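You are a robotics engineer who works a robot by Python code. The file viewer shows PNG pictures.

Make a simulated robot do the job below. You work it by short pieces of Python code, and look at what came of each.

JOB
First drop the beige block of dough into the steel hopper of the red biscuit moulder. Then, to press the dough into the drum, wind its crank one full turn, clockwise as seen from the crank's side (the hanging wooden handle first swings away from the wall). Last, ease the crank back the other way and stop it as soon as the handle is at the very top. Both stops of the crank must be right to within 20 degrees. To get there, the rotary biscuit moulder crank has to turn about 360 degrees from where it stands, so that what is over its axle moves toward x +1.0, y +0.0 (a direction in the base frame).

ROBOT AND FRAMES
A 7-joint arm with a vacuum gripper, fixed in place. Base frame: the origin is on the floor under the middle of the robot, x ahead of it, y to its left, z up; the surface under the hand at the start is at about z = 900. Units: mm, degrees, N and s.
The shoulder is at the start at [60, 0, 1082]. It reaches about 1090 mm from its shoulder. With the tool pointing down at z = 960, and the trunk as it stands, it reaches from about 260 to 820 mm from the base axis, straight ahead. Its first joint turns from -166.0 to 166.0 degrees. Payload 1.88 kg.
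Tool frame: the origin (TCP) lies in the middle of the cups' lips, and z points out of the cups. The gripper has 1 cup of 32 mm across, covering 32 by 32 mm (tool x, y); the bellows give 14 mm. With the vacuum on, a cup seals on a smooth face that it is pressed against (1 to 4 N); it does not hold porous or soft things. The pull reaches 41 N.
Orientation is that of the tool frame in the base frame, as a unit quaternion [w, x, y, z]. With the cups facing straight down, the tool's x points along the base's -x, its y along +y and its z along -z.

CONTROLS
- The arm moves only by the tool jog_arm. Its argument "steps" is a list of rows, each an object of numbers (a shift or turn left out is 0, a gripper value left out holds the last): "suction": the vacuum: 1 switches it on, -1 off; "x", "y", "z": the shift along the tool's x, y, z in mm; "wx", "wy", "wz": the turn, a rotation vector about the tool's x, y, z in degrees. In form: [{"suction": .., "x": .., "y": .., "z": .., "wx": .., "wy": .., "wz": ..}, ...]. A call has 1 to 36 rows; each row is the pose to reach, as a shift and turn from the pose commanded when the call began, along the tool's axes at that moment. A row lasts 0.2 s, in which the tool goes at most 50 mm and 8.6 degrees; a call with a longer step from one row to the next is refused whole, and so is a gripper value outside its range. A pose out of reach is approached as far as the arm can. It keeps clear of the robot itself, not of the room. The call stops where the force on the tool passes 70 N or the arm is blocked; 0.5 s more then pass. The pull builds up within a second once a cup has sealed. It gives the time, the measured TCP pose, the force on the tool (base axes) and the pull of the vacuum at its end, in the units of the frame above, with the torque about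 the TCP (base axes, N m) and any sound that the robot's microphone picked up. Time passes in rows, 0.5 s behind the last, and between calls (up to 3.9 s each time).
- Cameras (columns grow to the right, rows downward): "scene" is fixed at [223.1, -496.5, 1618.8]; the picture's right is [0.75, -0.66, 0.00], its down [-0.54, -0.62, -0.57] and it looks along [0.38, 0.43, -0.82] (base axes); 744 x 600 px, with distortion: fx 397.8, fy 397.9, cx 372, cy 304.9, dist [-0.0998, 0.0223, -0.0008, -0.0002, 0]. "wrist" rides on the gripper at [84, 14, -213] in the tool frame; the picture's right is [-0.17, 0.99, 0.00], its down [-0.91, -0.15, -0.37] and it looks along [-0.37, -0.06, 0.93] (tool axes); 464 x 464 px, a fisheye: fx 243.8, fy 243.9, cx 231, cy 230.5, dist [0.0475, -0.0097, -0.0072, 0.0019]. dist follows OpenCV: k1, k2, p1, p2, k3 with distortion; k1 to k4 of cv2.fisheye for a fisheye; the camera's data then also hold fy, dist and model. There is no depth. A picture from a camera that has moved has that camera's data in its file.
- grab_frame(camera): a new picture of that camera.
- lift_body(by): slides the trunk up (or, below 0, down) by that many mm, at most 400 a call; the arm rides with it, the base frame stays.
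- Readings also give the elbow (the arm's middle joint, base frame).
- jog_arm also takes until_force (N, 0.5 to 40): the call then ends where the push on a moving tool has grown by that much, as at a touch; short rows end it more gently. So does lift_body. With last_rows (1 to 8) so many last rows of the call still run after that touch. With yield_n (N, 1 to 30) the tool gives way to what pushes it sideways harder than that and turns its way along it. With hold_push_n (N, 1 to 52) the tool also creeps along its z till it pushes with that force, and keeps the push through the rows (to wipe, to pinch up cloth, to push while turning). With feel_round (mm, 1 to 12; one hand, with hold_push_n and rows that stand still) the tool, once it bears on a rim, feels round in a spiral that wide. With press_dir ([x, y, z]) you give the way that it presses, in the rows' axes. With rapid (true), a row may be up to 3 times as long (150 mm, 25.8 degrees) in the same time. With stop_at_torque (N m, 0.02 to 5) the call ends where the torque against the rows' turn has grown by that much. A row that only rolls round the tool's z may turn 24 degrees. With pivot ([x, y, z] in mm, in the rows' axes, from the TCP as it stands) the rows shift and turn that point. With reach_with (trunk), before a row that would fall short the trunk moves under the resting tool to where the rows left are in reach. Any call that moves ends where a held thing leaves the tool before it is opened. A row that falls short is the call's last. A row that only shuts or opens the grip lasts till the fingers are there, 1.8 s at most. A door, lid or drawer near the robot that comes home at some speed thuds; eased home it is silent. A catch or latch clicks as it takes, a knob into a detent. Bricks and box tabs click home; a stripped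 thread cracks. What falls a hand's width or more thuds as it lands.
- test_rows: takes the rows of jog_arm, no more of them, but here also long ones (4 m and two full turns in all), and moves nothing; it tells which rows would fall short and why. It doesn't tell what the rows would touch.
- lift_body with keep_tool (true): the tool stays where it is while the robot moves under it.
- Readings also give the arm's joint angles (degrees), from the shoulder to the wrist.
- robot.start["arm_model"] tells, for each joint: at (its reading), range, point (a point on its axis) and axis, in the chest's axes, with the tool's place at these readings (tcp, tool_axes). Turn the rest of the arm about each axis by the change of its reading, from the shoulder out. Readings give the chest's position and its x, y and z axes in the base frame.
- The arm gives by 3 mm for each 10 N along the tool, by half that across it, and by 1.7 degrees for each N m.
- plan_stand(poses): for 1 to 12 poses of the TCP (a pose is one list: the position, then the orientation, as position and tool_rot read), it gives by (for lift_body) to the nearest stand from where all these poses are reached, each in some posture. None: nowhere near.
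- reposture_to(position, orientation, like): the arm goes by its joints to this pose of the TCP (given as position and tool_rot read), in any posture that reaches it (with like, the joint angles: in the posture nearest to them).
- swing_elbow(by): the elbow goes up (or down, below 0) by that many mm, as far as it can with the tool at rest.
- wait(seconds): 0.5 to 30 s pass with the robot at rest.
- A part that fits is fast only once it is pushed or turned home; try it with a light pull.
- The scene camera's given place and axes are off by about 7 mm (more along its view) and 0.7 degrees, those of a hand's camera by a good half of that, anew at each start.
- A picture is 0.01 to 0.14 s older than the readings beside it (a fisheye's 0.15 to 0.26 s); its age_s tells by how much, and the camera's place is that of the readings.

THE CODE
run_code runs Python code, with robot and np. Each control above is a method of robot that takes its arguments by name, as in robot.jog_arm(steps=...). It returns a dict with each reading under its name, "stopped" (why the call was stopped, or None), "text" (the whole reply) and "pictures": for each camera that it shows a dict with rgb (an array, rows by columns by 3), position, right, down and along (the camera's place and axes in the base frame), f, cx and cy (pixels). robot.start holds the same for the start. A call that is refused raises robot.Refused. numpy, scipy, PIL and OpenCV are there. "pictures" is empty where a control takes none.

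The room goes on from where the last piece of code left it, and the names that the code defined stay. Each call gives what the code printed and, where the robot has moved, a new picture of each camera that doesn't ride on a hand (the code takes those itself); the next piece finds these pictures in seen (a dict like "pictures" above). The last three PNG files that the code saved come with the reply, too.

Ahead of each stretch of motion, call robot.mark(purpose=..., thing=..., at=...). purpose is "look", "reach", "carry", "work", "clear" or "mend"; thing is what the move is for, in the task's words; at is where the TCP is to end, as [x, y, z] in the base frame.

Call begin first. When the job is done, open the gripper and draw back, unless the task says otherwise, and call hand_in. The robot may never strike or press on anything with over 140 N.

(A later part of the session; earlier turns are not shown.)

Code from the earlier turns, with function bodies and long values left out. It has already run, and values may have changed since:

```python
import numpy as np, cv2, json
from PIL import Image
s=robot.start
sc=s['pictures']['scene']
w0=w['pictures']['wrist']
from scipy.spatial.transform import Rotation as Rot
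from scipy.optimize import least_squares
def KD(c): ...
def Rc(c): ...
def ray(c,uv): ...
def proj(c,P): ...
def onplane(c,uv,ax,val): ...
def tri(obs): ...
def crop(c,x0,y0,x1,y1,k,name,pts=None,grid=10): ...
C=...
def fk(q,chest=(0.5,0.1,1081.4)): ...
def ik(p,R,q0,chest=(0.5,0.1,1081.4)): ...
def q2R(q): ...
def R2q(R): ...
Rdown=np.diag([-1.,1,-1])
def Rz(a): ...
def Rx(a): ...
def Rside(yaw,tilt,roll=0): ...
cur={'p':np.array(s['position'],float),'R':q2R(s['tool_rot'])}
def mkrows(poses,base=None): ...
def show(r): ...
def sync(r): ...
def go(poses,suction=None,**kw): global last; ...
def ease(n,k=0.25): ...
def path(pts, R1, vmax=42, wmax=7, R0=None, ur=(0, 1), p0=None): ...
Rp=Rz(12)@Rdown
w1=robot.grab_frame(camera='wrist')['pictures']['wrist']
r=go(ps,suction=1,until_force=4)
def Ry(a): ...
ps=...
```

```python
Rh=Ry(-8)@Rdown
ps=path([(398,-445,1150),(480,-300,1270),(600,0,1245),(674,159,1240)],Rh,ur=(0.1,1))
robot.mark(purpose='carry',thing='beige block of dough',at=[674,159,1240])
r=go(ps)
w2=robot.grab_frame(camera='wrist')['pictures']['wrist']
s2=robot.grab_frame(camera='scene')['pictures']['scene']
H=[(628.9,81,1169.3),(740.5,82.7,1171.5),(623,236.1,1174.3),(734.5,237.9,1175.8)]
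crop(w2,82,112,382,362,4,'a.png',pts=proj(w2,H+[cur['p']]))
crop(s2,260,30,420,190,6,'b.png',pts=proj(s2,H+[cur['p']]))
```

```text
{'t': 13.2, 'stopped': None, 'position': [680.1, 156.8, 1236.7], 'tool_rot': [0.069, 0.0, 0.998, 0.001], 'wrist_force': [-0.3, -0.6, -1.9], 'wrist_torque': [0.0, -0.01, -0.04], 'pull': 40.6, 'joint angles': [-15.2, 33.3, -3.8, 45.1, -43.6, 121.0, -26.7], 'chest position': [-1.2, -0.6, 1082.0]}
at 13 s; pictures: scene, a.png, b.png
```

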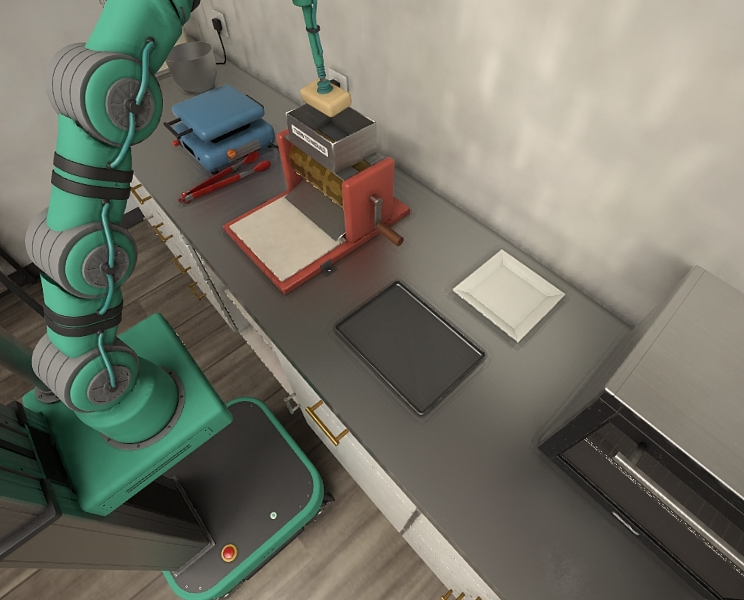

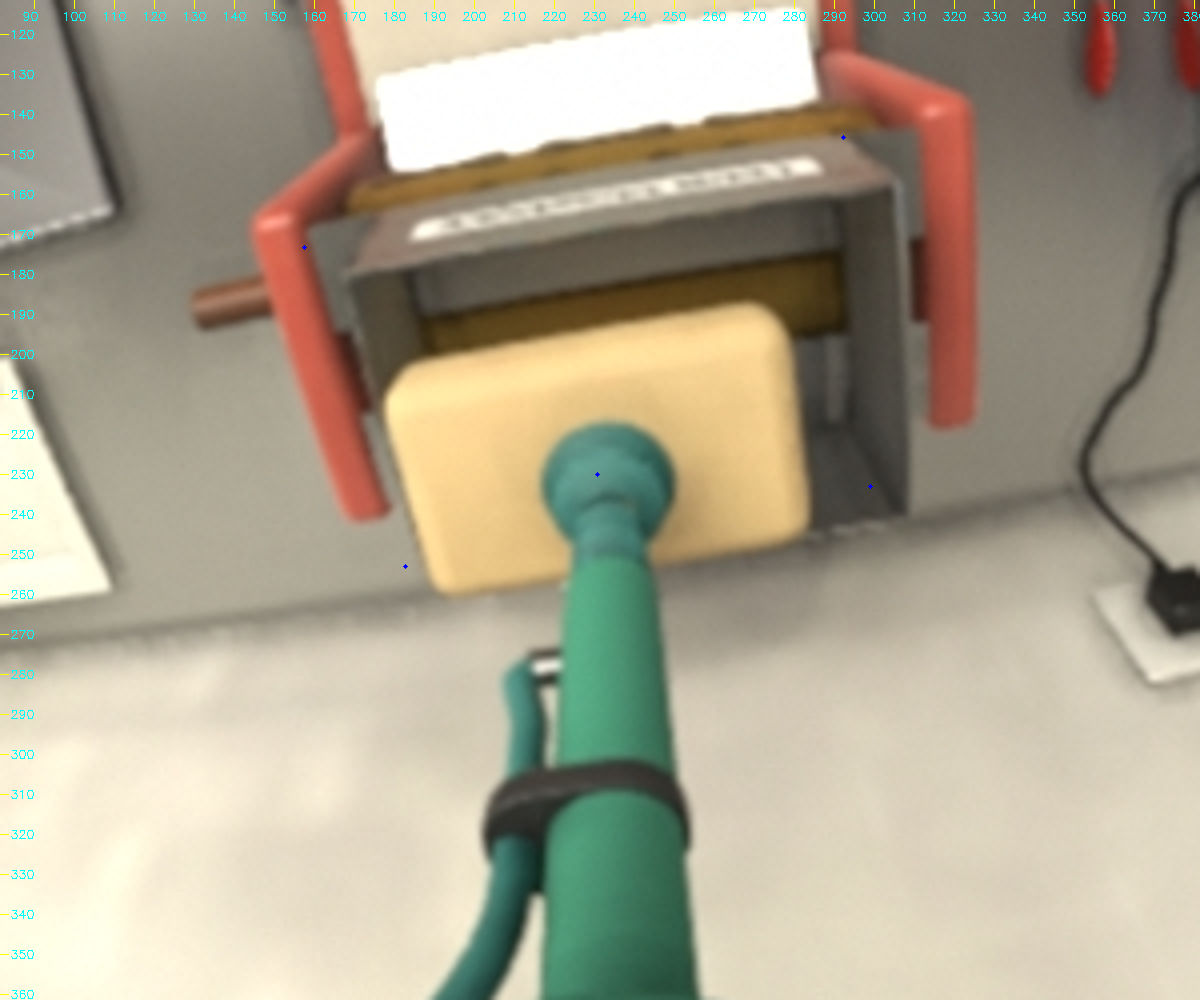

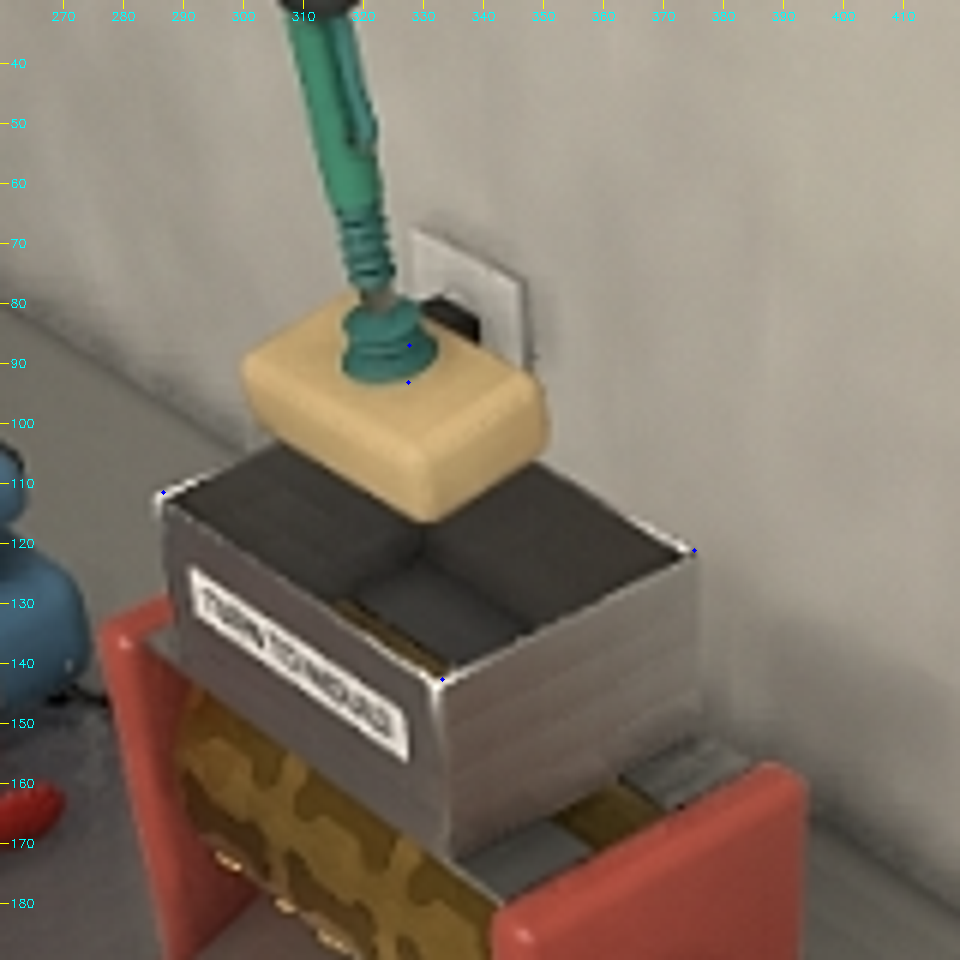

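```python
g=robot.grab_frame(camera='wrist'); w2b=g['pictures']['wrist']
print({k:v for k,v in w2.items() if k!='rgb'}); print({k:v for k,v in w2b.items() if k!='rgb'})
print(np.abs(w2b['rgb'].astype(int)-w2['rgb']).mean())
Image.fromarray(w2b['rgb']).resize((1160,1160),Image.BICUBIC).save('a.png')
crop(w2b,115,60,335,260,5,'b.png')
Image.fromarray(w1['rgb']).resize((1160,1160),Image.BICUBIC).save('c.png')
```

```text
{'position': array([ 566.4,  171.3, 1437.9]), 'right': array([0.1648, 0.986 , 0.0225]), 'down': array([ 0.8544, -0.1541,  0.4962]), 'along': array([ 0.4929, -0.0625, -0.8679]), 'f': 243.8, 'cx': 231.0, 'cy': 230.5, 'fy': 243.9, 'dist': array([ 0.0475, -0.0097, -0.0072,  0.0019]), 'model': 'fisheye', 'age_s': 0.191}
{'position': array([ 566.4,  171.3, 1437.9]), 'right': array([0.1648, 0.986 , 0.0225]), 'down': array([ 0.8544, -0.1541,  0.4962]), 'along': array([ 0.4929, -0.0625, -0.8679]), 'f': 243.8, 'cx': 231.0, 'cy': 230.5, 'fy': 243.9, 'dist': array([ 0.0475, -0.0097, -0.0072,  0.0019]), 'model': 'fisheye', 'age_s': 0.191}
6.607024747324614
at 13 s; pictures: a.png, b.png, c.png
```

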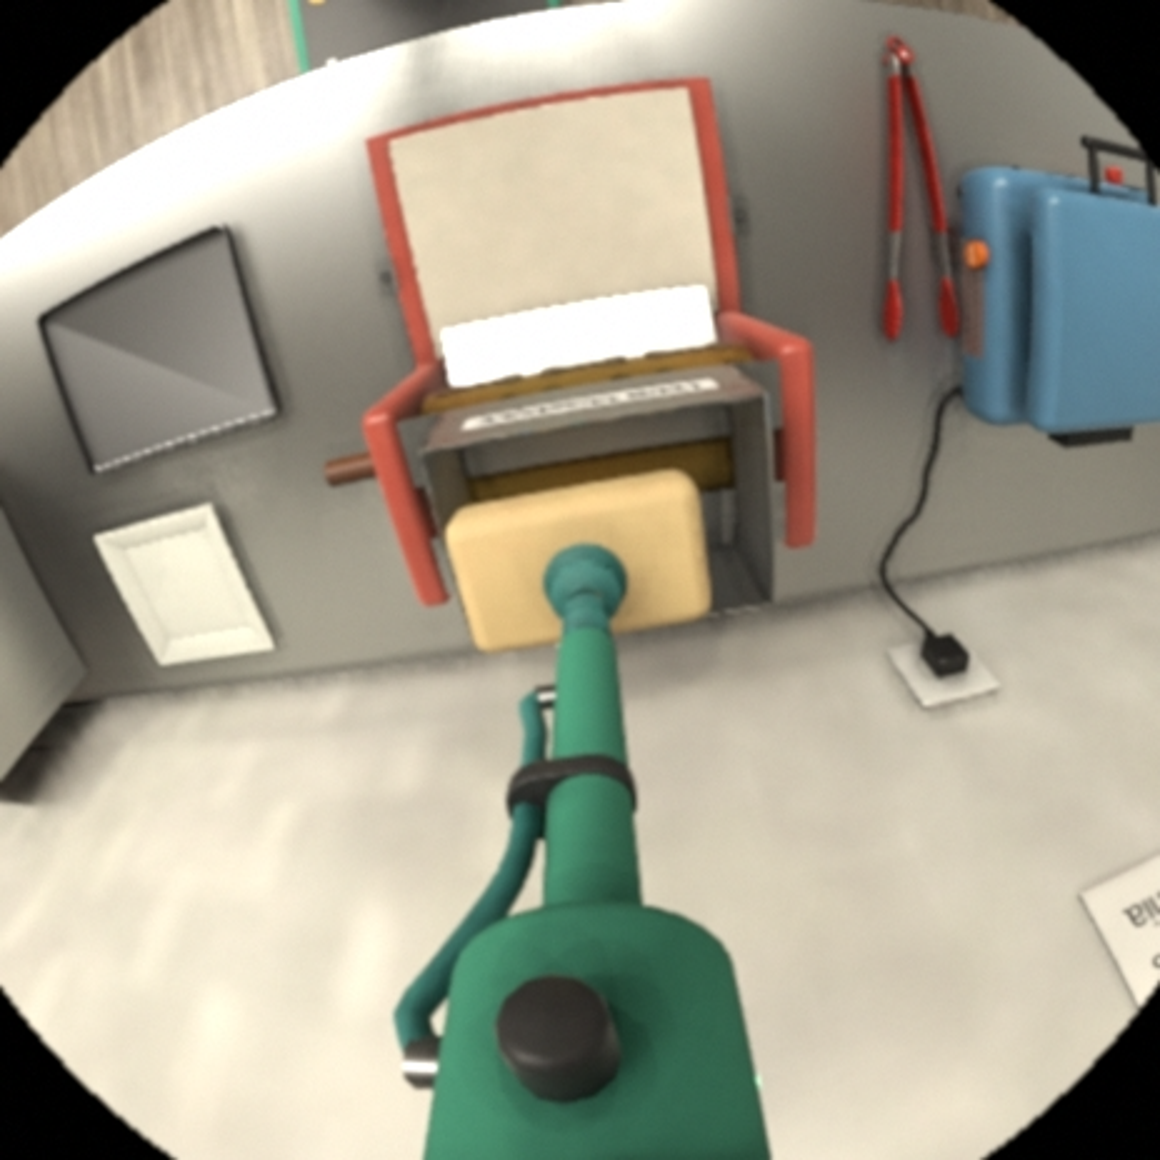

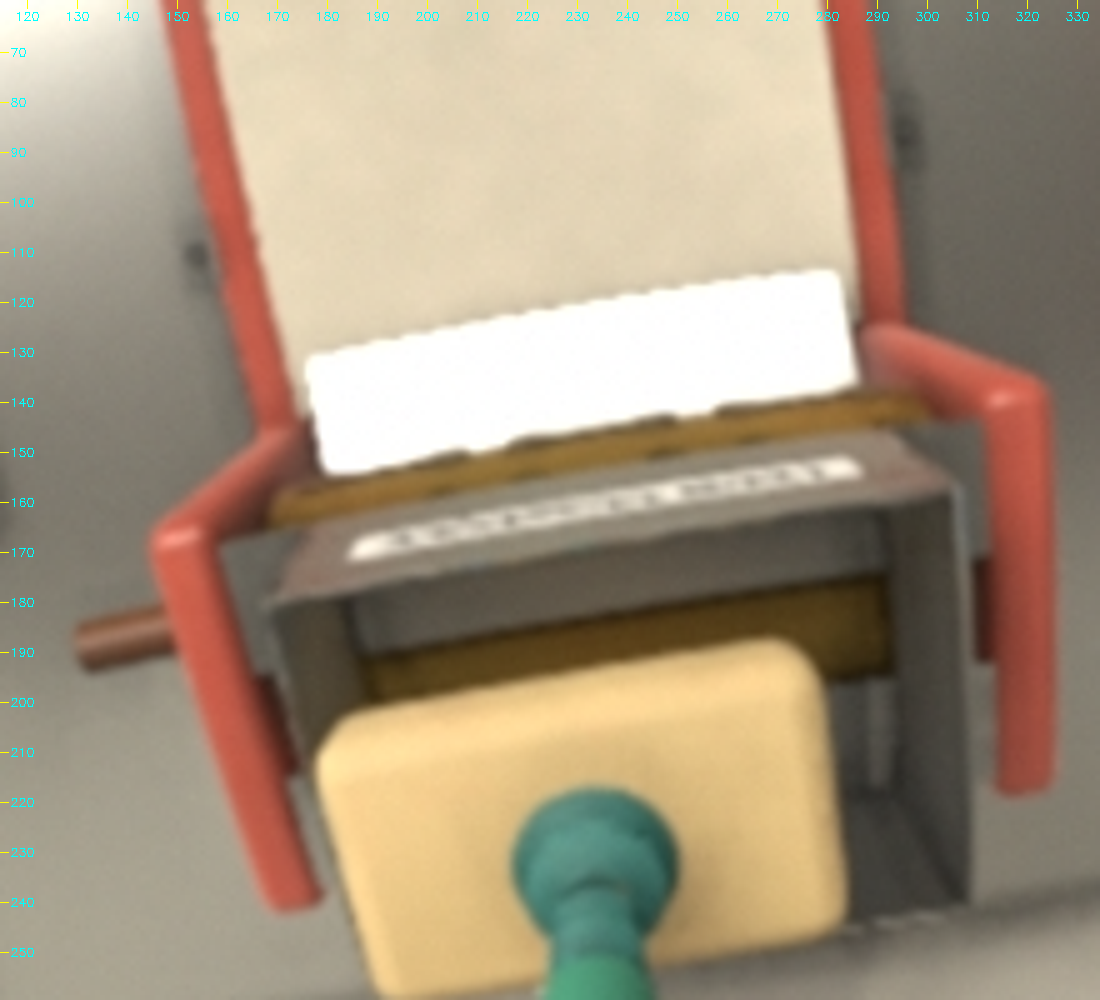

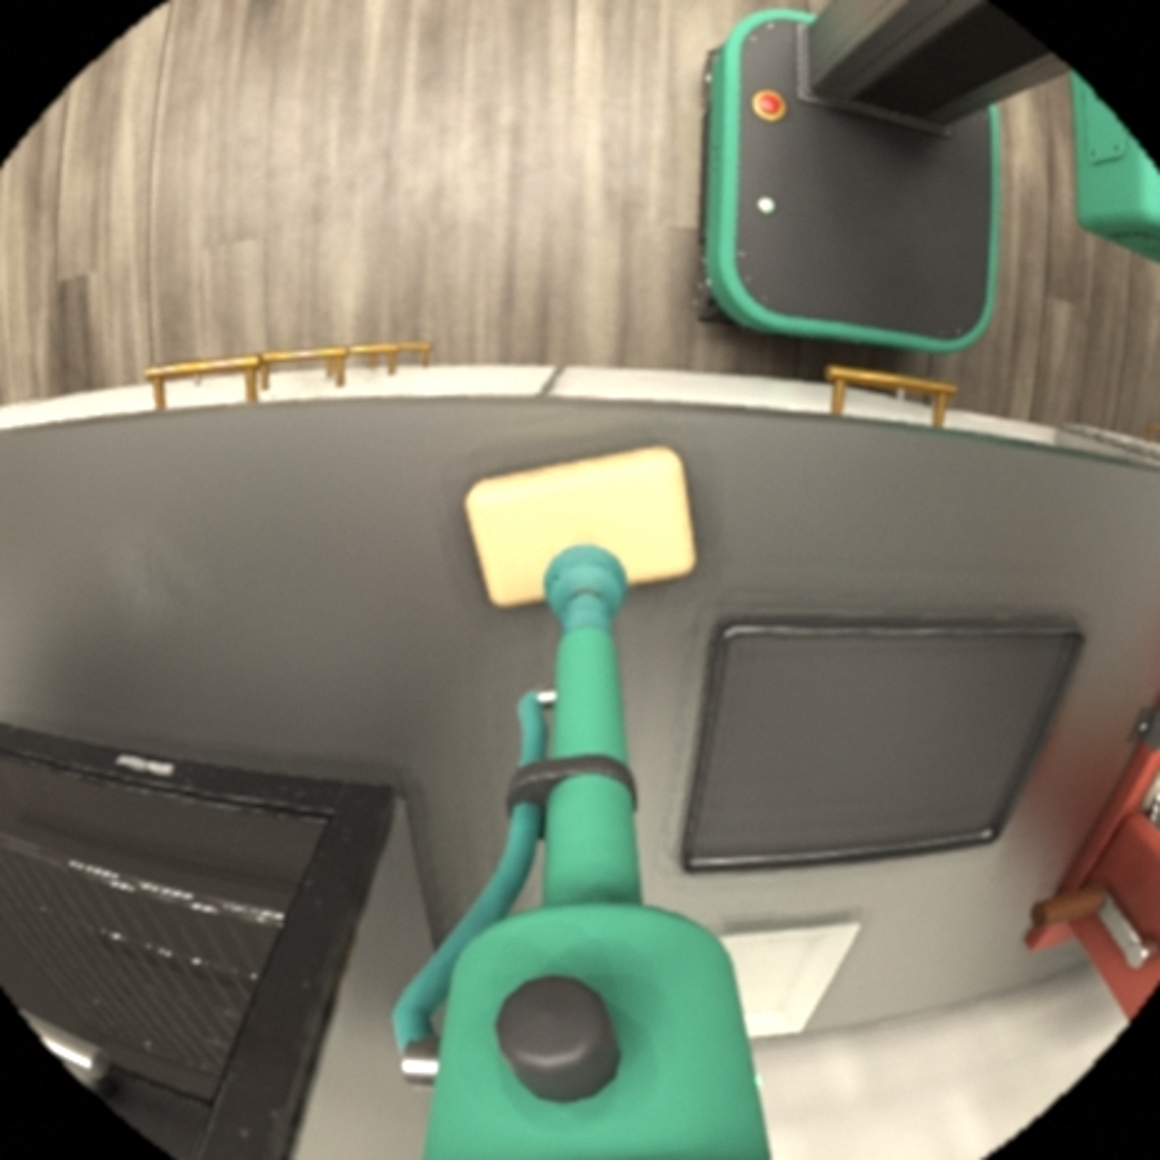

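```python
crop(w1,400,335,464,400,14,'a.png')
crop(w2b,140,20,300,80,7,'b.png')
crop(sc,320,240,580,425,4,'c.png')
```

```text
at 13 s; pictures: a.png, b.png, c.png
```

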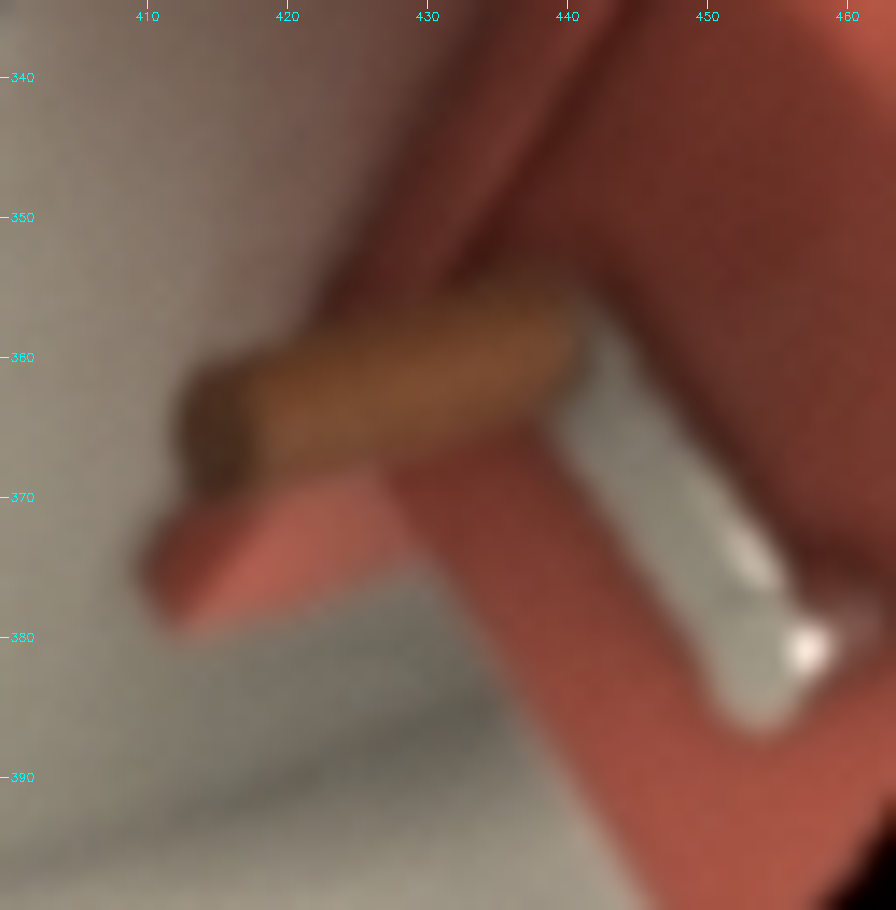

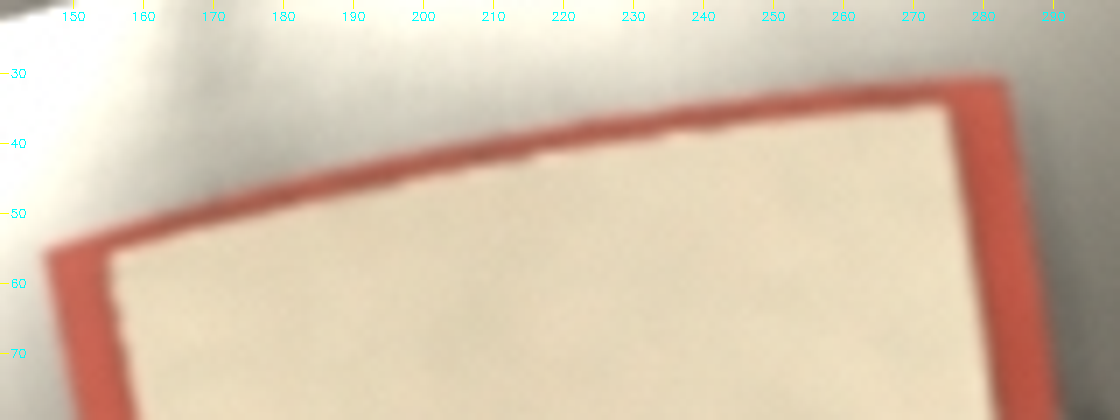

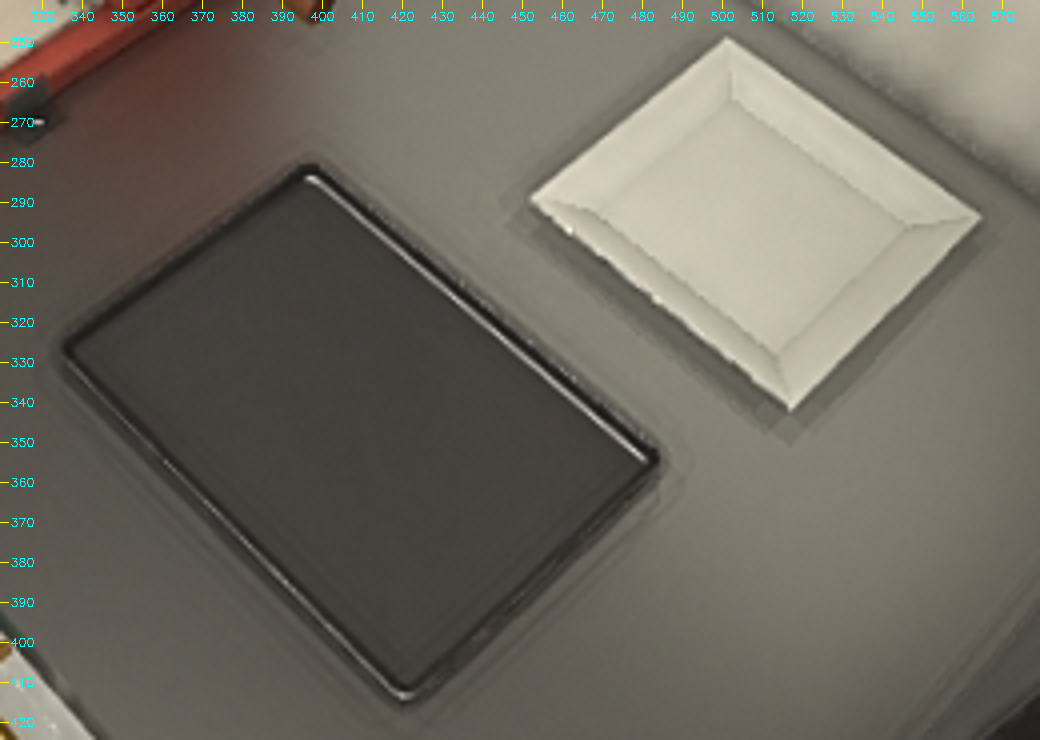

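```python
views={'sc':sc,'w0':w0,'w1':w1,'w2':w2b}
O={k:{'sc':a,'w0':b} for k,(a,b) in C.items()}
del O['dough']
def h(x,y,k=2.5): return (x/k-.5,y/k-.5)
O['hop--']['w2']=(168.3,180);O['hop-+']['w2']=(306,157);O['hop++']['w2']=(308.7,240.3)
O['belt--']['w2']=(155,55.8);O['belt-+']['w2']=(274.8,34.3)
O['hend']['w2']=(130.5,189.3);O['hend']['w1']=(415,365.3)
O['hroot']['w1']=(439,359.5); O['axle']['w1']=(454.3,382)
O['chute-']['w2']=(176,131);O['chute+']['w2']=(282,113.3)
O['cheek--']['w2']=(150.5,167.5);O['cheek-+']['w2']=(317.5,139)
O['pl++']={'sc':(501,248.5),'w1':h(860,923),'w2':h(275,650)}
O['pl-+']={'sc':(451.5,289.5),'w2':h(213,503)}
O['pl--']={'sc':(517,342.3),'w2':h(94,536),'w0':h(381,585,2)}
O['pl+-']={'sc':(564.7,293.5),'w2':h(161,664)}
O['tr-+']={'sc':(335,327),'w1':h(1081,632),'w2':h(226,228),'w0':h(535,413,2)}
O['tr++']={'sc':(397,281.5),'w1':h(997,837),'w2':h(279,415),'w0':h(548,524,2)}
O['tr+-']={'sc':(484,354),'w1':h(686,868),'w2':h(94,471),'w0':h(389,545,2)}
O['tr--']={'sc':(420.5,415),'w1':h(723,628),'w2':h(41,320),'w0':h(362,441,2)}
O['base++']={'sc':(409.4,207.8),'w1':(411.8,380)}
O['led']={'sc':(273.5,515.5),'w0':h(454,210,2),'w1':h(766,205)}
known=[('sc',np.array(s['position']),(258.9,210.3)),('w0',np.array(s['position']),(233.6,232)),('sc',np.array([680.1,156.8,1236.7]),(324.3,88.3))]
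def adj(c,x):
    R=Rc(c); d=dict(c); d['position']=np.array(c['position'])+R@x[:3]; M=R@Rot.from_rotvec(x[3:],degrees=True).as_matrix()
    d['right'],d['down'],d['along']=M.T; return d
def bundle():
    global XS,XW,PT,VV
    names=list(O); vn=[v for v in views if views[v]['model']=='fisheye']
    P0=np.array([tri([(views[v],uv) for v,uv in O[k].items()])[0] for k in names])
    def cams(x):
        V={'sc':adj(sc,x[:6])}
        for i,v in enumerate(vn): V[v]=adj(views[v],x[6:12]+x[12+6*i:18+6*i])
        return V
    n0=12+6*len(vn)
    def f(x):
        V=cams(x); P=x[n0:].reshape(-1,3); res=[x[:3]/[5,5,8],x[3:6]/.5,x[6:9]/3,x[9:12]/.35]
        for i,v in enumerate(vn): res+= [x[12+6*i:15+6*i]/PS.get(v,.7),x[15+6*i:18+6*i]/.1]
        for v in V:
            ids=[i for i,k in enumerate(names) if v in O[k]]
            if ids: res.append(((proj(V[v],P[ids])-np.array([O[names[i]][v] for i in ids]))/.6).ravel())
        for v,p,uv in known: res.append((proj(V[v],p)[0]-uv)/.8)
        return np.concatenate(res)
    r=least_squares(f,np.r_[np.zeros(n0),P0.ravel()],loss='soft_l1')
    XS,XW=r.x[:6],r.x[6:12]; VV=cams(r.x); PT=dict(zip(names,r.x[n0:].reshape(-1,3)))
    print(r.x[:n0].reshape(-1,6).round(2),r.cost)
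    for k in names: print(k,PT[k].round(1),{v:(proj(VV[v],PT[k])[0]-uv).round(1).tolist() for v,uv in O[k].items()})
    for v,p,uv in known: print(v,(proj(VV[v],p)[0]-uv).round(1))
PS={'w2':3}
bundle()
```

```text
[[-0.15 -0.88 -3.64 -0.07  0.07  0.66]
 [-0.97 -2.27 -4.03  0.05 -0.15  0.23]
 [ 0.11 -0.12 -0.19 -0.    0.05 -0.03]
 [-0.05  0.06  0.   -0.02 -0.02  0.01]
 [-2.68 -0.88  1.01  0.03 -0.04  0.03]] 126.79479270706778
hop-- [ 635.8   86.  1163.9] {'sc': [-0.3, 0.3], 'w0': [0.2, -0.0], 'w2': [-0.1, 0.3]}
hop+- [ 751.5   87.6 1165.2] {'sc': [-0.1, 0.3], 'w0': [0.2, 0.6]}
hop-+ [ 635.6  250.5 1164.5] {'sc': [0.1, -0.1], 'w0': [0.1, -0.4], 'w2': [-0.1, 0.1]}
hop++ [ 749.9  249.9 1166.7] {'sc': [0.2, -0.3], 'w0': [-0.2, -0.1], 'w2': [0.1, -0.2]}
belt-- [434.9  49.6 925.2] {'sc': [0.0, 0.3], 'w0': [0.6, 0.1], 'w2': [-0.1, 0.0]}
belt-+ [434.9 288.6 923.6] {'sc': [-0.1, -0.2], 'w0': [-0.5, -0.1], 'w2': [0.1, 0.0]}
hend [692.4 -63.5 958.2] {'sc': [0.1, 0.5], 'w0': [-0.2, 0.3], 'w2': [0.3, -0.1], 'w1': [0.3, 0.3]}
hroot [689.3   6.6 962.5] {'sc': [-0.0, -0.5], 'w0': [-0.4, -0.0], 'w1': [-0.1, -0.2]}
axle [ 691.7   10.1 1029. ] {'sc': [0.4, -0.6], 'w0': [-0.4, -0.0], 'w1': [0.2, -0.6]}
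chute- [598.5  59.6 933.8] {'sc': [-0.3, 0.3], 'w0': [0.3, 0.0], 'w2': [-0.1, 0.3]}
chute+ [600.3 277.7 929.3] {'sc': [-0.4, -0.0], 'w0': [0.0, -0.2], 'w2': [-0.1, 0.4]}
cheek-- [ 629.9   43.  1091.6] {'sc': [0.2, 0.2], 'w0': [0.4, 0.2], 'w2': [-0.0, -0.1]}
cheek-+ [ 630.5  292.3 1090.5] {'sc': [-0.2, 0.0], 'w0': [0.1, -0.1], 'w2': [-0.1, 0.1]}
pl++ [ 879.9 -218.   925.4] {'sc': [-0.6, -0.1], 'w1': [-22.0, 42.7], 'w2': [0.3, -0.6]}
pl-+ [ 703.2 -218.5  919.4] {'sc': [-0.1, 0.0], 'w2': [-0.0, 0.1]}
pl-- [ 701.2 -399.4  921.1] {'sc': [-0.1, 0.1], 'w2': [0.0, -0.0], 'w0': [-0.1, 0.2]}
pl+- [ 881.3 -398.4  923.6] {'sc': [-0.2, 0.2], 'w2': [-0.0, 0.4]}
tr-+ [ 455.3 -115.8  908.7] {'sc': [0.4, -0.3], 'w1': [-0.2, 0.1], 'w2': [-0.0, -0.7], 'w0': [0.1, -0.4]}
tr++ [ 635.7 -115.5  910.8] {'sc': [0.1, -0.7], 'w1': [-0.9, 0.3], 'w2': [-0.1, -1.0], 'w0': [0.3, -0.5]}
tr+- [ 635.  -369.1  910.5] {'sc': [-0.2, 0.6], 'w1': [0.2, -0.2], 'w2': [-0.3, 0.9], 'w0': [0.4, 0.6]}
tr-- [ 454.3 -370.5  905.3] {'sc': [1.2, -0.3], 'w1': [0.1, 0.0], 'w2': [0.2, -0.6], 'w0': [-0.4, -0.7]}
base++ [822.9  31.3 920.4] {'sc': [0.4, -0.0], 'w1': [0.3, -0.2]}
led [  82.5 -178.5  255.8] {'sc': [0.0, 0.1], 'w0': [0.1, 0.3], 'w1': [0.1, -0.1]}
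sc [-0.7 -0.1]
w0 [-0.2  0. ]
sc [0.8 0.1]
at 13 s; pictures: none, as the robot has not moved
```

```python
del O['pl++']['w1']; O['pl-+']['w1']=h(860,923)
import io,contextlib
with contextlib.redirect_stdout(io.StringIO()): bundle()
print({k:PT[k].round(1) for k in ['hop--','hop++','hend','hroot','axle']})
Rl=Ry(-2)@Rdown
ps=path([(693,169,1228),(694,169,1200),(694,169,1150)],Rl,vmax=22)
ps2=[(np.array([694,169,z]),Rl) for z in np.linspace(1145,1110,8)]
t=robot.test_rows(steps=mkrows(ps+ps2)); print(t['text'])
if 'every row' in t['text']:
    robot.mark(purpose='carry',thing='beige block of dough',at=[694,169,1128])
    r=go(ps)
    if not r['stopped']: r=go(ps2,until_force=3)
    w3=robot.grab_frame(camera='wrist')['pictures']['wrist']
    crop(w3,82,82,382,362,4,'a.png')
```

```text
{'hop--': array([ 635.5,   85.1, 1164.1]), 'hop++': array([ 749.8,  249. , 1166.6]), 'hend': array([691.9, -64.5, 958.4]), 'hroot': array([689.2,   6.2, 962. ]), 'axle': array([ 691.7,    9.8, 1028.6])}
every row is in reach
{'t': 15.0, 'stopped': None, 'position': [692.7, 168.4, 1150.8], 'tool_rot': [0.016, 0.003, 1.0, -0.003], 'wrist_force': [0.3, 0.4, -1.2], 'wrist_torque': [-0.06, 0.0, -0.05], 'pull': 41.0, 'joint angles': [-15.2, 37.1, 0.1, 46.3, -39.7, 116.3, -23.3], 'chest position': [-0.9, -0.7, 1082.0]}
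{'t': 16.9, 'stopped': "stopped in row 7: the force on the tool changed by as much as was asked; the commanded pose now lies on the row's line, as far along as the tool got", 'position': [693.3, 169.5, 1123.6], 'tool_rot': [0.016, 0.003, 1.0, -0.004], 'wrist_force': [0.1, 0.4, -3.0], 'wrist_torque': [-0.03, -0.02, 0.0], 'pull': 40.2, 'joint angles': [-15.3, 34.8, 3.0, 50.2, -36.4, 110.1, -19.9], 'chest position': [-0.8, -0.6, 1081.9]}
["stopped in row 7: the force on the tool changed by as much as was asked; the commanded pose now lies on the row's line, as far along as the tool got"]
at 17 s; pictures: scene, a.png
```

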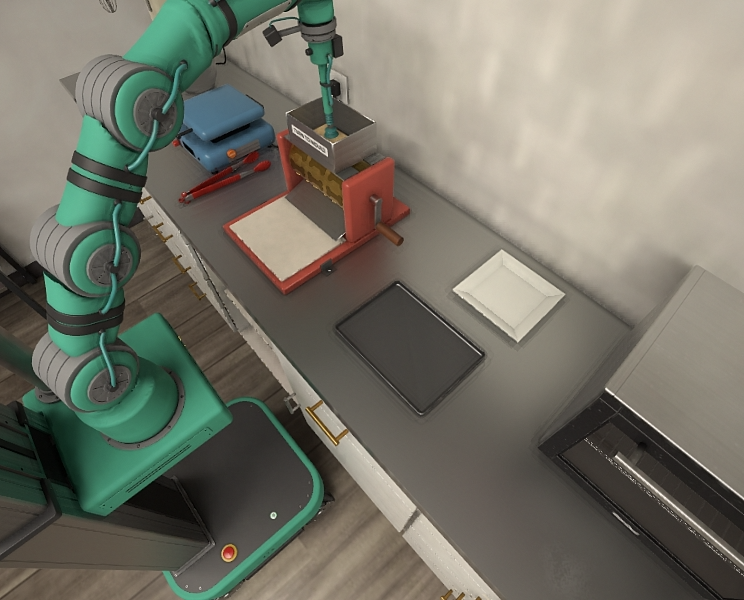

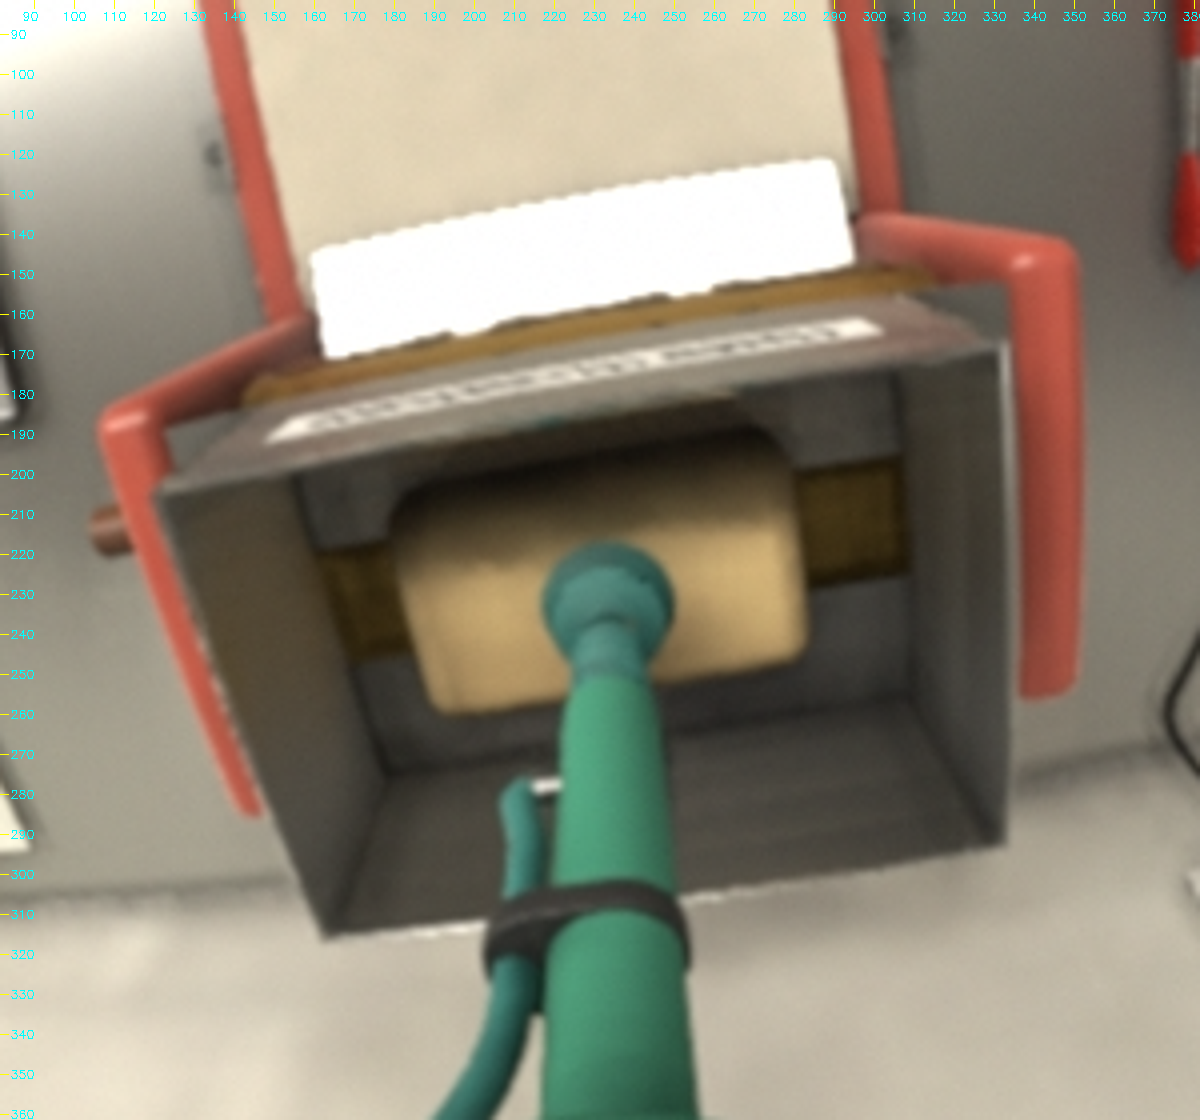

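```python
robot.mark(purpose='clear',thing='beige block of dough',at=[690,169,1200])
r=go([(cur['p'].copy(),cur['R'].copy())]*2,suction=-1)
Rk=Rside(6,13)
pa=path([(692,169,1170),(688,169,1230),(680,130,1240),(690,-60,1230),(725,-110,1100),(729,-95,970)],Rk,ur=(0.1,0.92),vmax=40)
print(len(pa)); 
for p,R in pa: print(p.round(),R[:,2].round(2),(p-306*R[:,2]).round())
print(robot.test_rows(steps=mkrows(pa))['text'])
```

```text
{'t': 18.3, 'stopped': None, 'position': [694.7, 169.5, 1124.3], 'tool_rot': [0.015, 0.003, 1.0, -0.004], 'wrist_force': [0.4, -0.1, -0.2], 'wrist_torque': [0.0, -0.01, -0.03], 'pull': 0.0, 'joint angles': [-15.3, 34.7, 3.0, 50.2, -36.4, 109.9, -19.9], 'chest position': [-0.2, 1.4, 1081.4]}
['mean force: [0.16, 0.22, -0.51]']
19
[ 693.  169. 1127.] [ 0.03 -0.01 -1.  ] [ 683.  172. 1433.]
[ 693.  169. 1138.] [ 0.03 -0.01 -1.  ] [ 683.  172. 1444.]
[ 692.  168. 1156.] [ 0.03 -0.01 -1.  ] [ 682.  170. 1462.]
[ 690.  162. 1180.] [ 0.03  0.02 -1.  ] [ 680.  155. 1486.]
[ 689.  140. 1203.] [ 0.04  0.13 -0.99] [ 677.  100. 1506.]
[ 689.  107. 1212.] [ 0.04  0.24 -0.97] [ 676.   33. 1508.]
[ 690.   74. 1210.] [ 0.05  0.35 -0.93] [ 676.  -34. 1496.]
[ 693.   41. 1201.] [ 0.05  0.46 -0.89] [ 677.  -99. 1473.]
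[ 697.   10. 1187.] [ 0.06  0.56 -0.83] [ 679. -161. 1441.]
[ 701.  -18. 1169.] [ 0.07  0.65 -0.76] [ 681. -217. 1401.]
[ 706.  -43. 1146.] [ 0.07  0.73 -0.68] [ 684. -267. 1354.]
[ 712.  -64. 1120.] [ 0.08  0.8  -0.59] [ 687. -310. 1300.]
[ 717.  -80. 1090.] [ 0.09  0.87 -0.49] [ 690. -345. 1241.]
[ 721.  -91. 1058.] [ 0.09  0.92 -0.39] [ 693. -371. 1177.]
[ 725.  -96. 1027.] [ 0.1   0.95 -0.29] [ 695. -388. 1115.]
[ 727.  -97. 1002.] [ 0.1   0.97 -0.22] [ 696. -393. 1071.]
[728. -96. 984.] [ 0.1   0.97 -0.22] [ 697. -393. 1053.]
[729. -95. 974.] [ 0.1   0.97 -0.22] [ 698. -392. 1042.]
[729. -95. 970.] [ 0.1   0.97 -0.22] [ 698. -392. 1039.]
every row is in reach
at 18 s; pictures: scene
```

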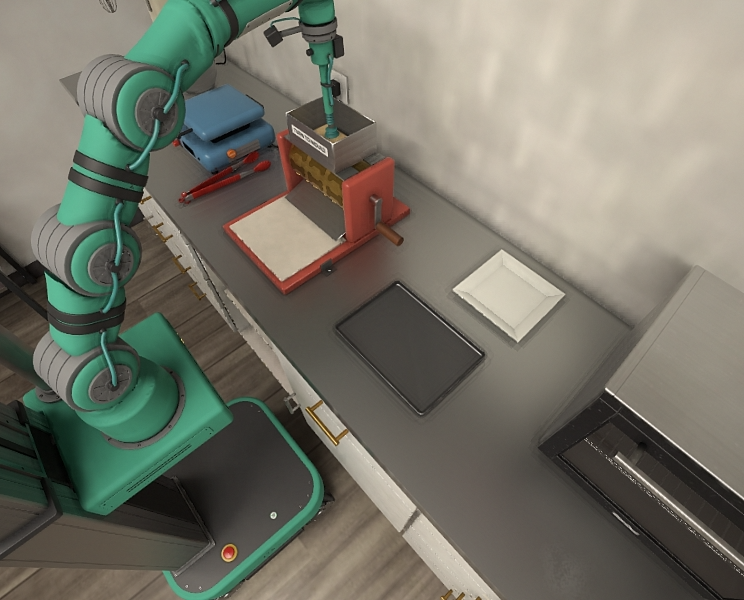

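```python
pa=path([(692,169,1170),(688,169,1230),(680,130,1240),(690,-60,1230),(725,-110,1100),(729,-90,970)],Rk,ur=(0.1,0.92),vmax=32)
robot.mark(purpose='reach',thing='crank handle',at=[729,-90,970])
r=go(pa)
w4=robot.grab_frame(camera='wrist')['pictures']['wrist']
Image.fromarray(w4['rgb']).resize((1160,1160),Image.BICUBIC).save('a.png')
crop(w4,190,140,340,290,7,'b.png',pts=proj(adj(w4,XW),[PT['hend'],PT['hroot'],PT['axle'],r['position']]))
```

```text
{'t': 23.6, 'stopped': None, 'position': [729.2, -90.1, 970.9], 'tool_rot': [0.031, 0.039, 0.781, 0.623], 'wrist_force': [-0.3, 0.4, 0.7], 'wrist_torque': [-0.01, -0.01, -0.01], 'pull': 0.1, 'joint angles': [31.2, 67.0, 8.5, 40.3, 16.0, 135.1, -82.7], 'chest position': [0.8, -1.0, 1081.3]}
at 24 s; pictures: scene, a.png, b.png
```

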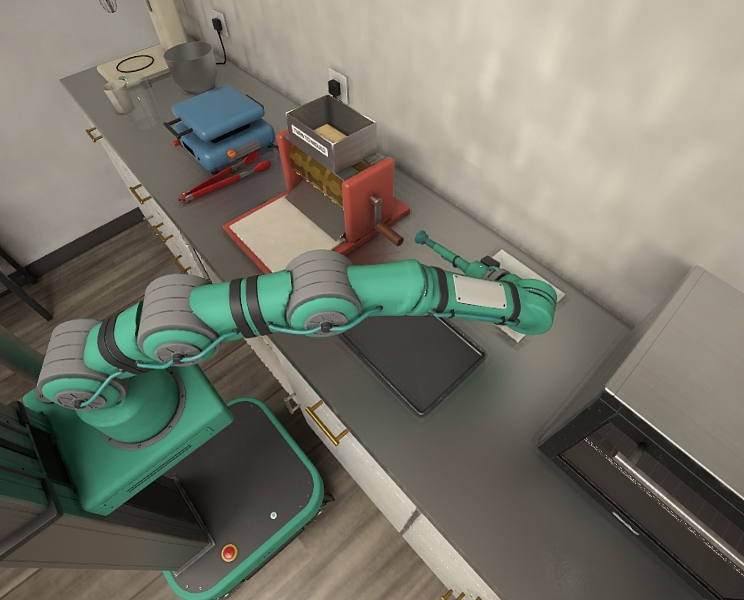

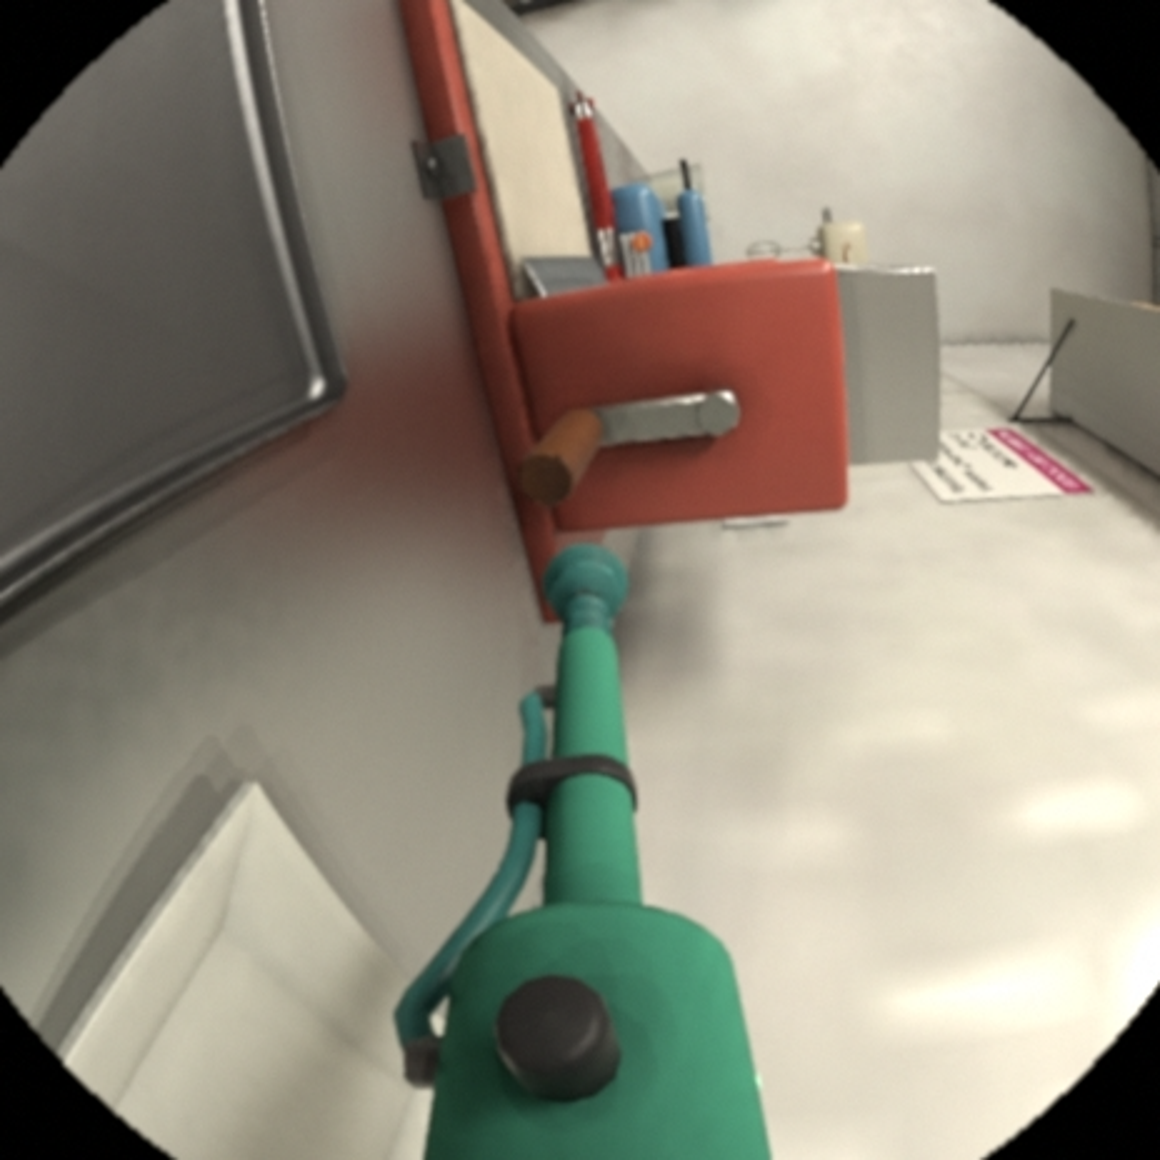

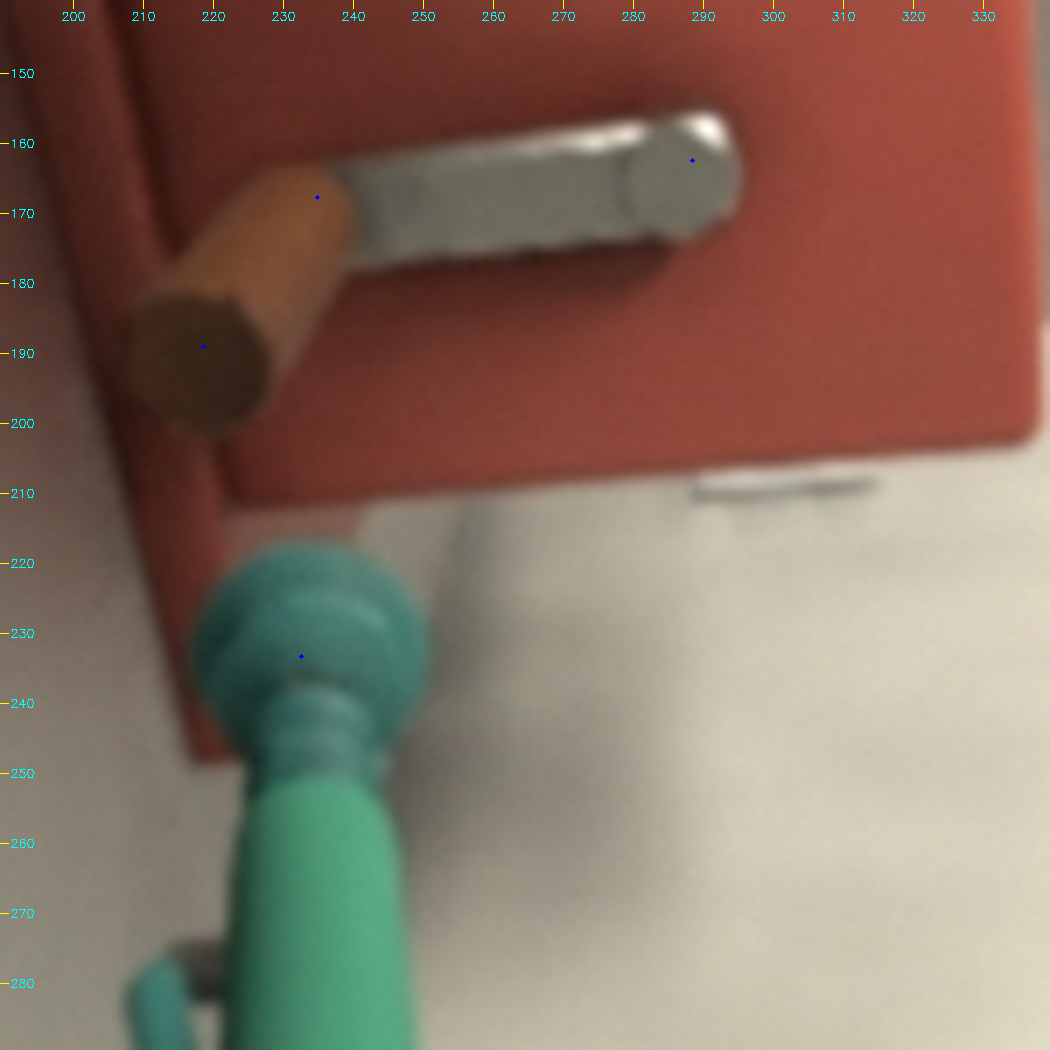

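```python
views['w4']=w4; views['w3']=w3; PS.update(w4=1.2,w3=1.2)
O['hend']['w4']=(218,191.6);O['axle']['w4']=(287,165.4);O['hroot']['w4']=(232.5,171)
O['hop--']['w4']=h(934,268);O['hop+-']['w4']=h(939,460);O['base++']['w4']=(221.5,248)
O['hop--']['w3']=(121,204);O['hop-+']['w3']=(332.3,166.5);O['hop++']['w3']=(333,292.7);O['hop+-']['w3']=(162,316.3)
O['chute-']['w3']=(159,144.5);O['chute+']['w3']=(289.5,121)
known.append(('w4',np.array(r['position']),(233.6,232)))
bundle()
d=np.linalg.norm(PT['hend']-VV['w4']['position']); print('handle dia',20.5/243.8*d)
```

```text
[[ 0.12 -1.18 -5.09 -0.14  0.14  0.58]
 [-1.43 -1.81 -1.74  0.02 -0.15  0.1 ]
 [ 0.22 -0.27 -0.75 -0.02  0.11 -0.  ]
 [-0.11  0.16  0.43  0.03 -0.09  0.01]
 [-0.23 -1.16 -0.14 -0.01 -0.02  0.04]
 [-0.33 -0.12 -0.38 -0.01  0.01 -0.03]
 [-0.15  0.35  0.66  0.   -0.01 -0.  ]] 35.38440569797838
hop-- [ 637.2   87.6 1162.1] {'sc': [-0.5, 0.3], 'w0': [0.5, -0.0], 'w2': [0.0, -0.0], 'w4': [-0.1, 0.7], 'w3': [-0.2, 0.0]}
hop+- [ 753.3   87.  1163.6] {'sc': [0.3, 0.8], 'w0': [-0.4, 0.9], 'w4': [0.2, -1.3], 'w3': [0.3, 0.1]}
hop-+ [ 636.8  252.5 1162.4] {'sc': [-0.1, -0.1], 'w0': [0.3, -0.4], 'w2': [-0.1, -0.1], 'w3': [-0.0, 0.2]}
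hop++ [ 752.4  252.4 1164.7] {'sc': [0.2, -0.4], 'w0': [-0.0, 0.1], 'w2': [0.2, 0.1], 'w3': [-0.2, -0.3]}
belt-- [436.   50.3 922.2] {'sc': [0.1, 0.3], 'w0': [0.7, 0.1], 'w2': [-0.1, 0.0]}
belt-+ [435.7 290.2 920.3] {'sc': [-0.1, -0.2], 'w0': [-0.5, -0.1], 'w2': [0.1, 0.0]}
hend [695.5 -62.8 955.5] {'sc': [0.2, 0.3], 'w0': [-0.2, 0.5], 'w2': [0.4, 0.1], 'w1': [0.3, 1.0], 'w4': [-0.2, -0.3]}
hroot [694.5  10.  956.2] {'sc': [0.1, -0.5], 'w0': [0.0, 0.0], 'w1': [-0.6, -0.2], 'w4': [-0.0, -0.2]}
axle [ 696.1   12.8 1024.7] {'sc': [0.6, -0.7], 'w0': [-0.1, 0.2], 'w1': [-0.1, -0.2], 'w4': [-0.2, -0.3]}
chute- [600.6  60.6 930.5] {'sc': [-0.2, 0.3], 'w0': [0.3, 0.1], 'w2': [-0.1, 0.4], 'w3': [-0.0, -0.2]}
chute+ [601.4 279.1 926.5] {'sc': [-0.5, -0.0], 'w0': [0.0, -0.2], 'w2': [-0.3, 0.2], 'w3': [0.1, 0.1]}
cheek-- [ 631.8   44.1 1089.4] {'sc': [0.3, 0.2], 'w0': [0.5, 0.2], 'w2': [-0.0, -0.2]}
cheek-+ [ 632.   294.5 1087.8] {'sc': [-0.2, 0.1], 'w0': [0.2, -0.1], 'w2': [-0.1, 0.2]}
pl++ [ 884.9 -219.4  922.8] {'sc': [0.1, -0.1], 'w2': [0.0, -0.2]}
pl-+ [ 706.6 -219.4  916.9] {'sc': [0.3, -0.1], 'w2': [-0.2, 0.3], 'w1': [0.3, -0.6]}
pl-- [ 704.6 -400.4  918. ] {'sc': [-0.1, -0.0], 'w2': [0.2, -0.1], 'w0': [-0.3, 0.3]}
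pl+- [ 885.6 -399.5  920.8] {'sc': [-0.2, 0.2], 'w2': [-0.0, 0.4]}
tr-+ [ 456.6 -115.8  905.3] {'sc': [0.5, -0.2], 'w1': [-0.1, 0.3], 'w2': [0.1, -0.8], 'w0': [-0.1, -0.6]}
tr++ [ 637.8 -115.2  907.2] {'sc': [-0.0, -0.5], 'w1': [-1.0, 0.5], 'w2': [-0.0, -1.1], 'w0': [0.1, -0.6]}
tr+- [ 637.5 -369.7  907.2] {'sc': [-0.5, 0.5], 'w1': [0.0, -0.0], 'w2': [-0.1, 0.6], 'w0': [0.2, 0.5]}
tr-- [ 455.7 -371.3  902.5] {'sc': [1.0, -0.5], 'w1': [0.1, 0.0], 'w2': [0.2, -0.9], 'w0': [-0.6, -0.9]}
base++ [831.5  41.5 906.1] {'sc': [-0.9, 0.6], 'w1': [0.0, -2.3], 'w4': [1.1, 1.3]}
led [  82.1 -179.6  246.8] {'sc': [-0.0, 0.0], 'w0': [0.0, 0.1], 'w1': [0.0, -0.0]}
sc [-1.  -0.2]
w0 [-0.  -0.4]
sc [0.5 0. ]
w4 [-0.2  0.9]
handle dia 20.73740483756994
at 24 s; pictures: none, as the robot has not moved
```

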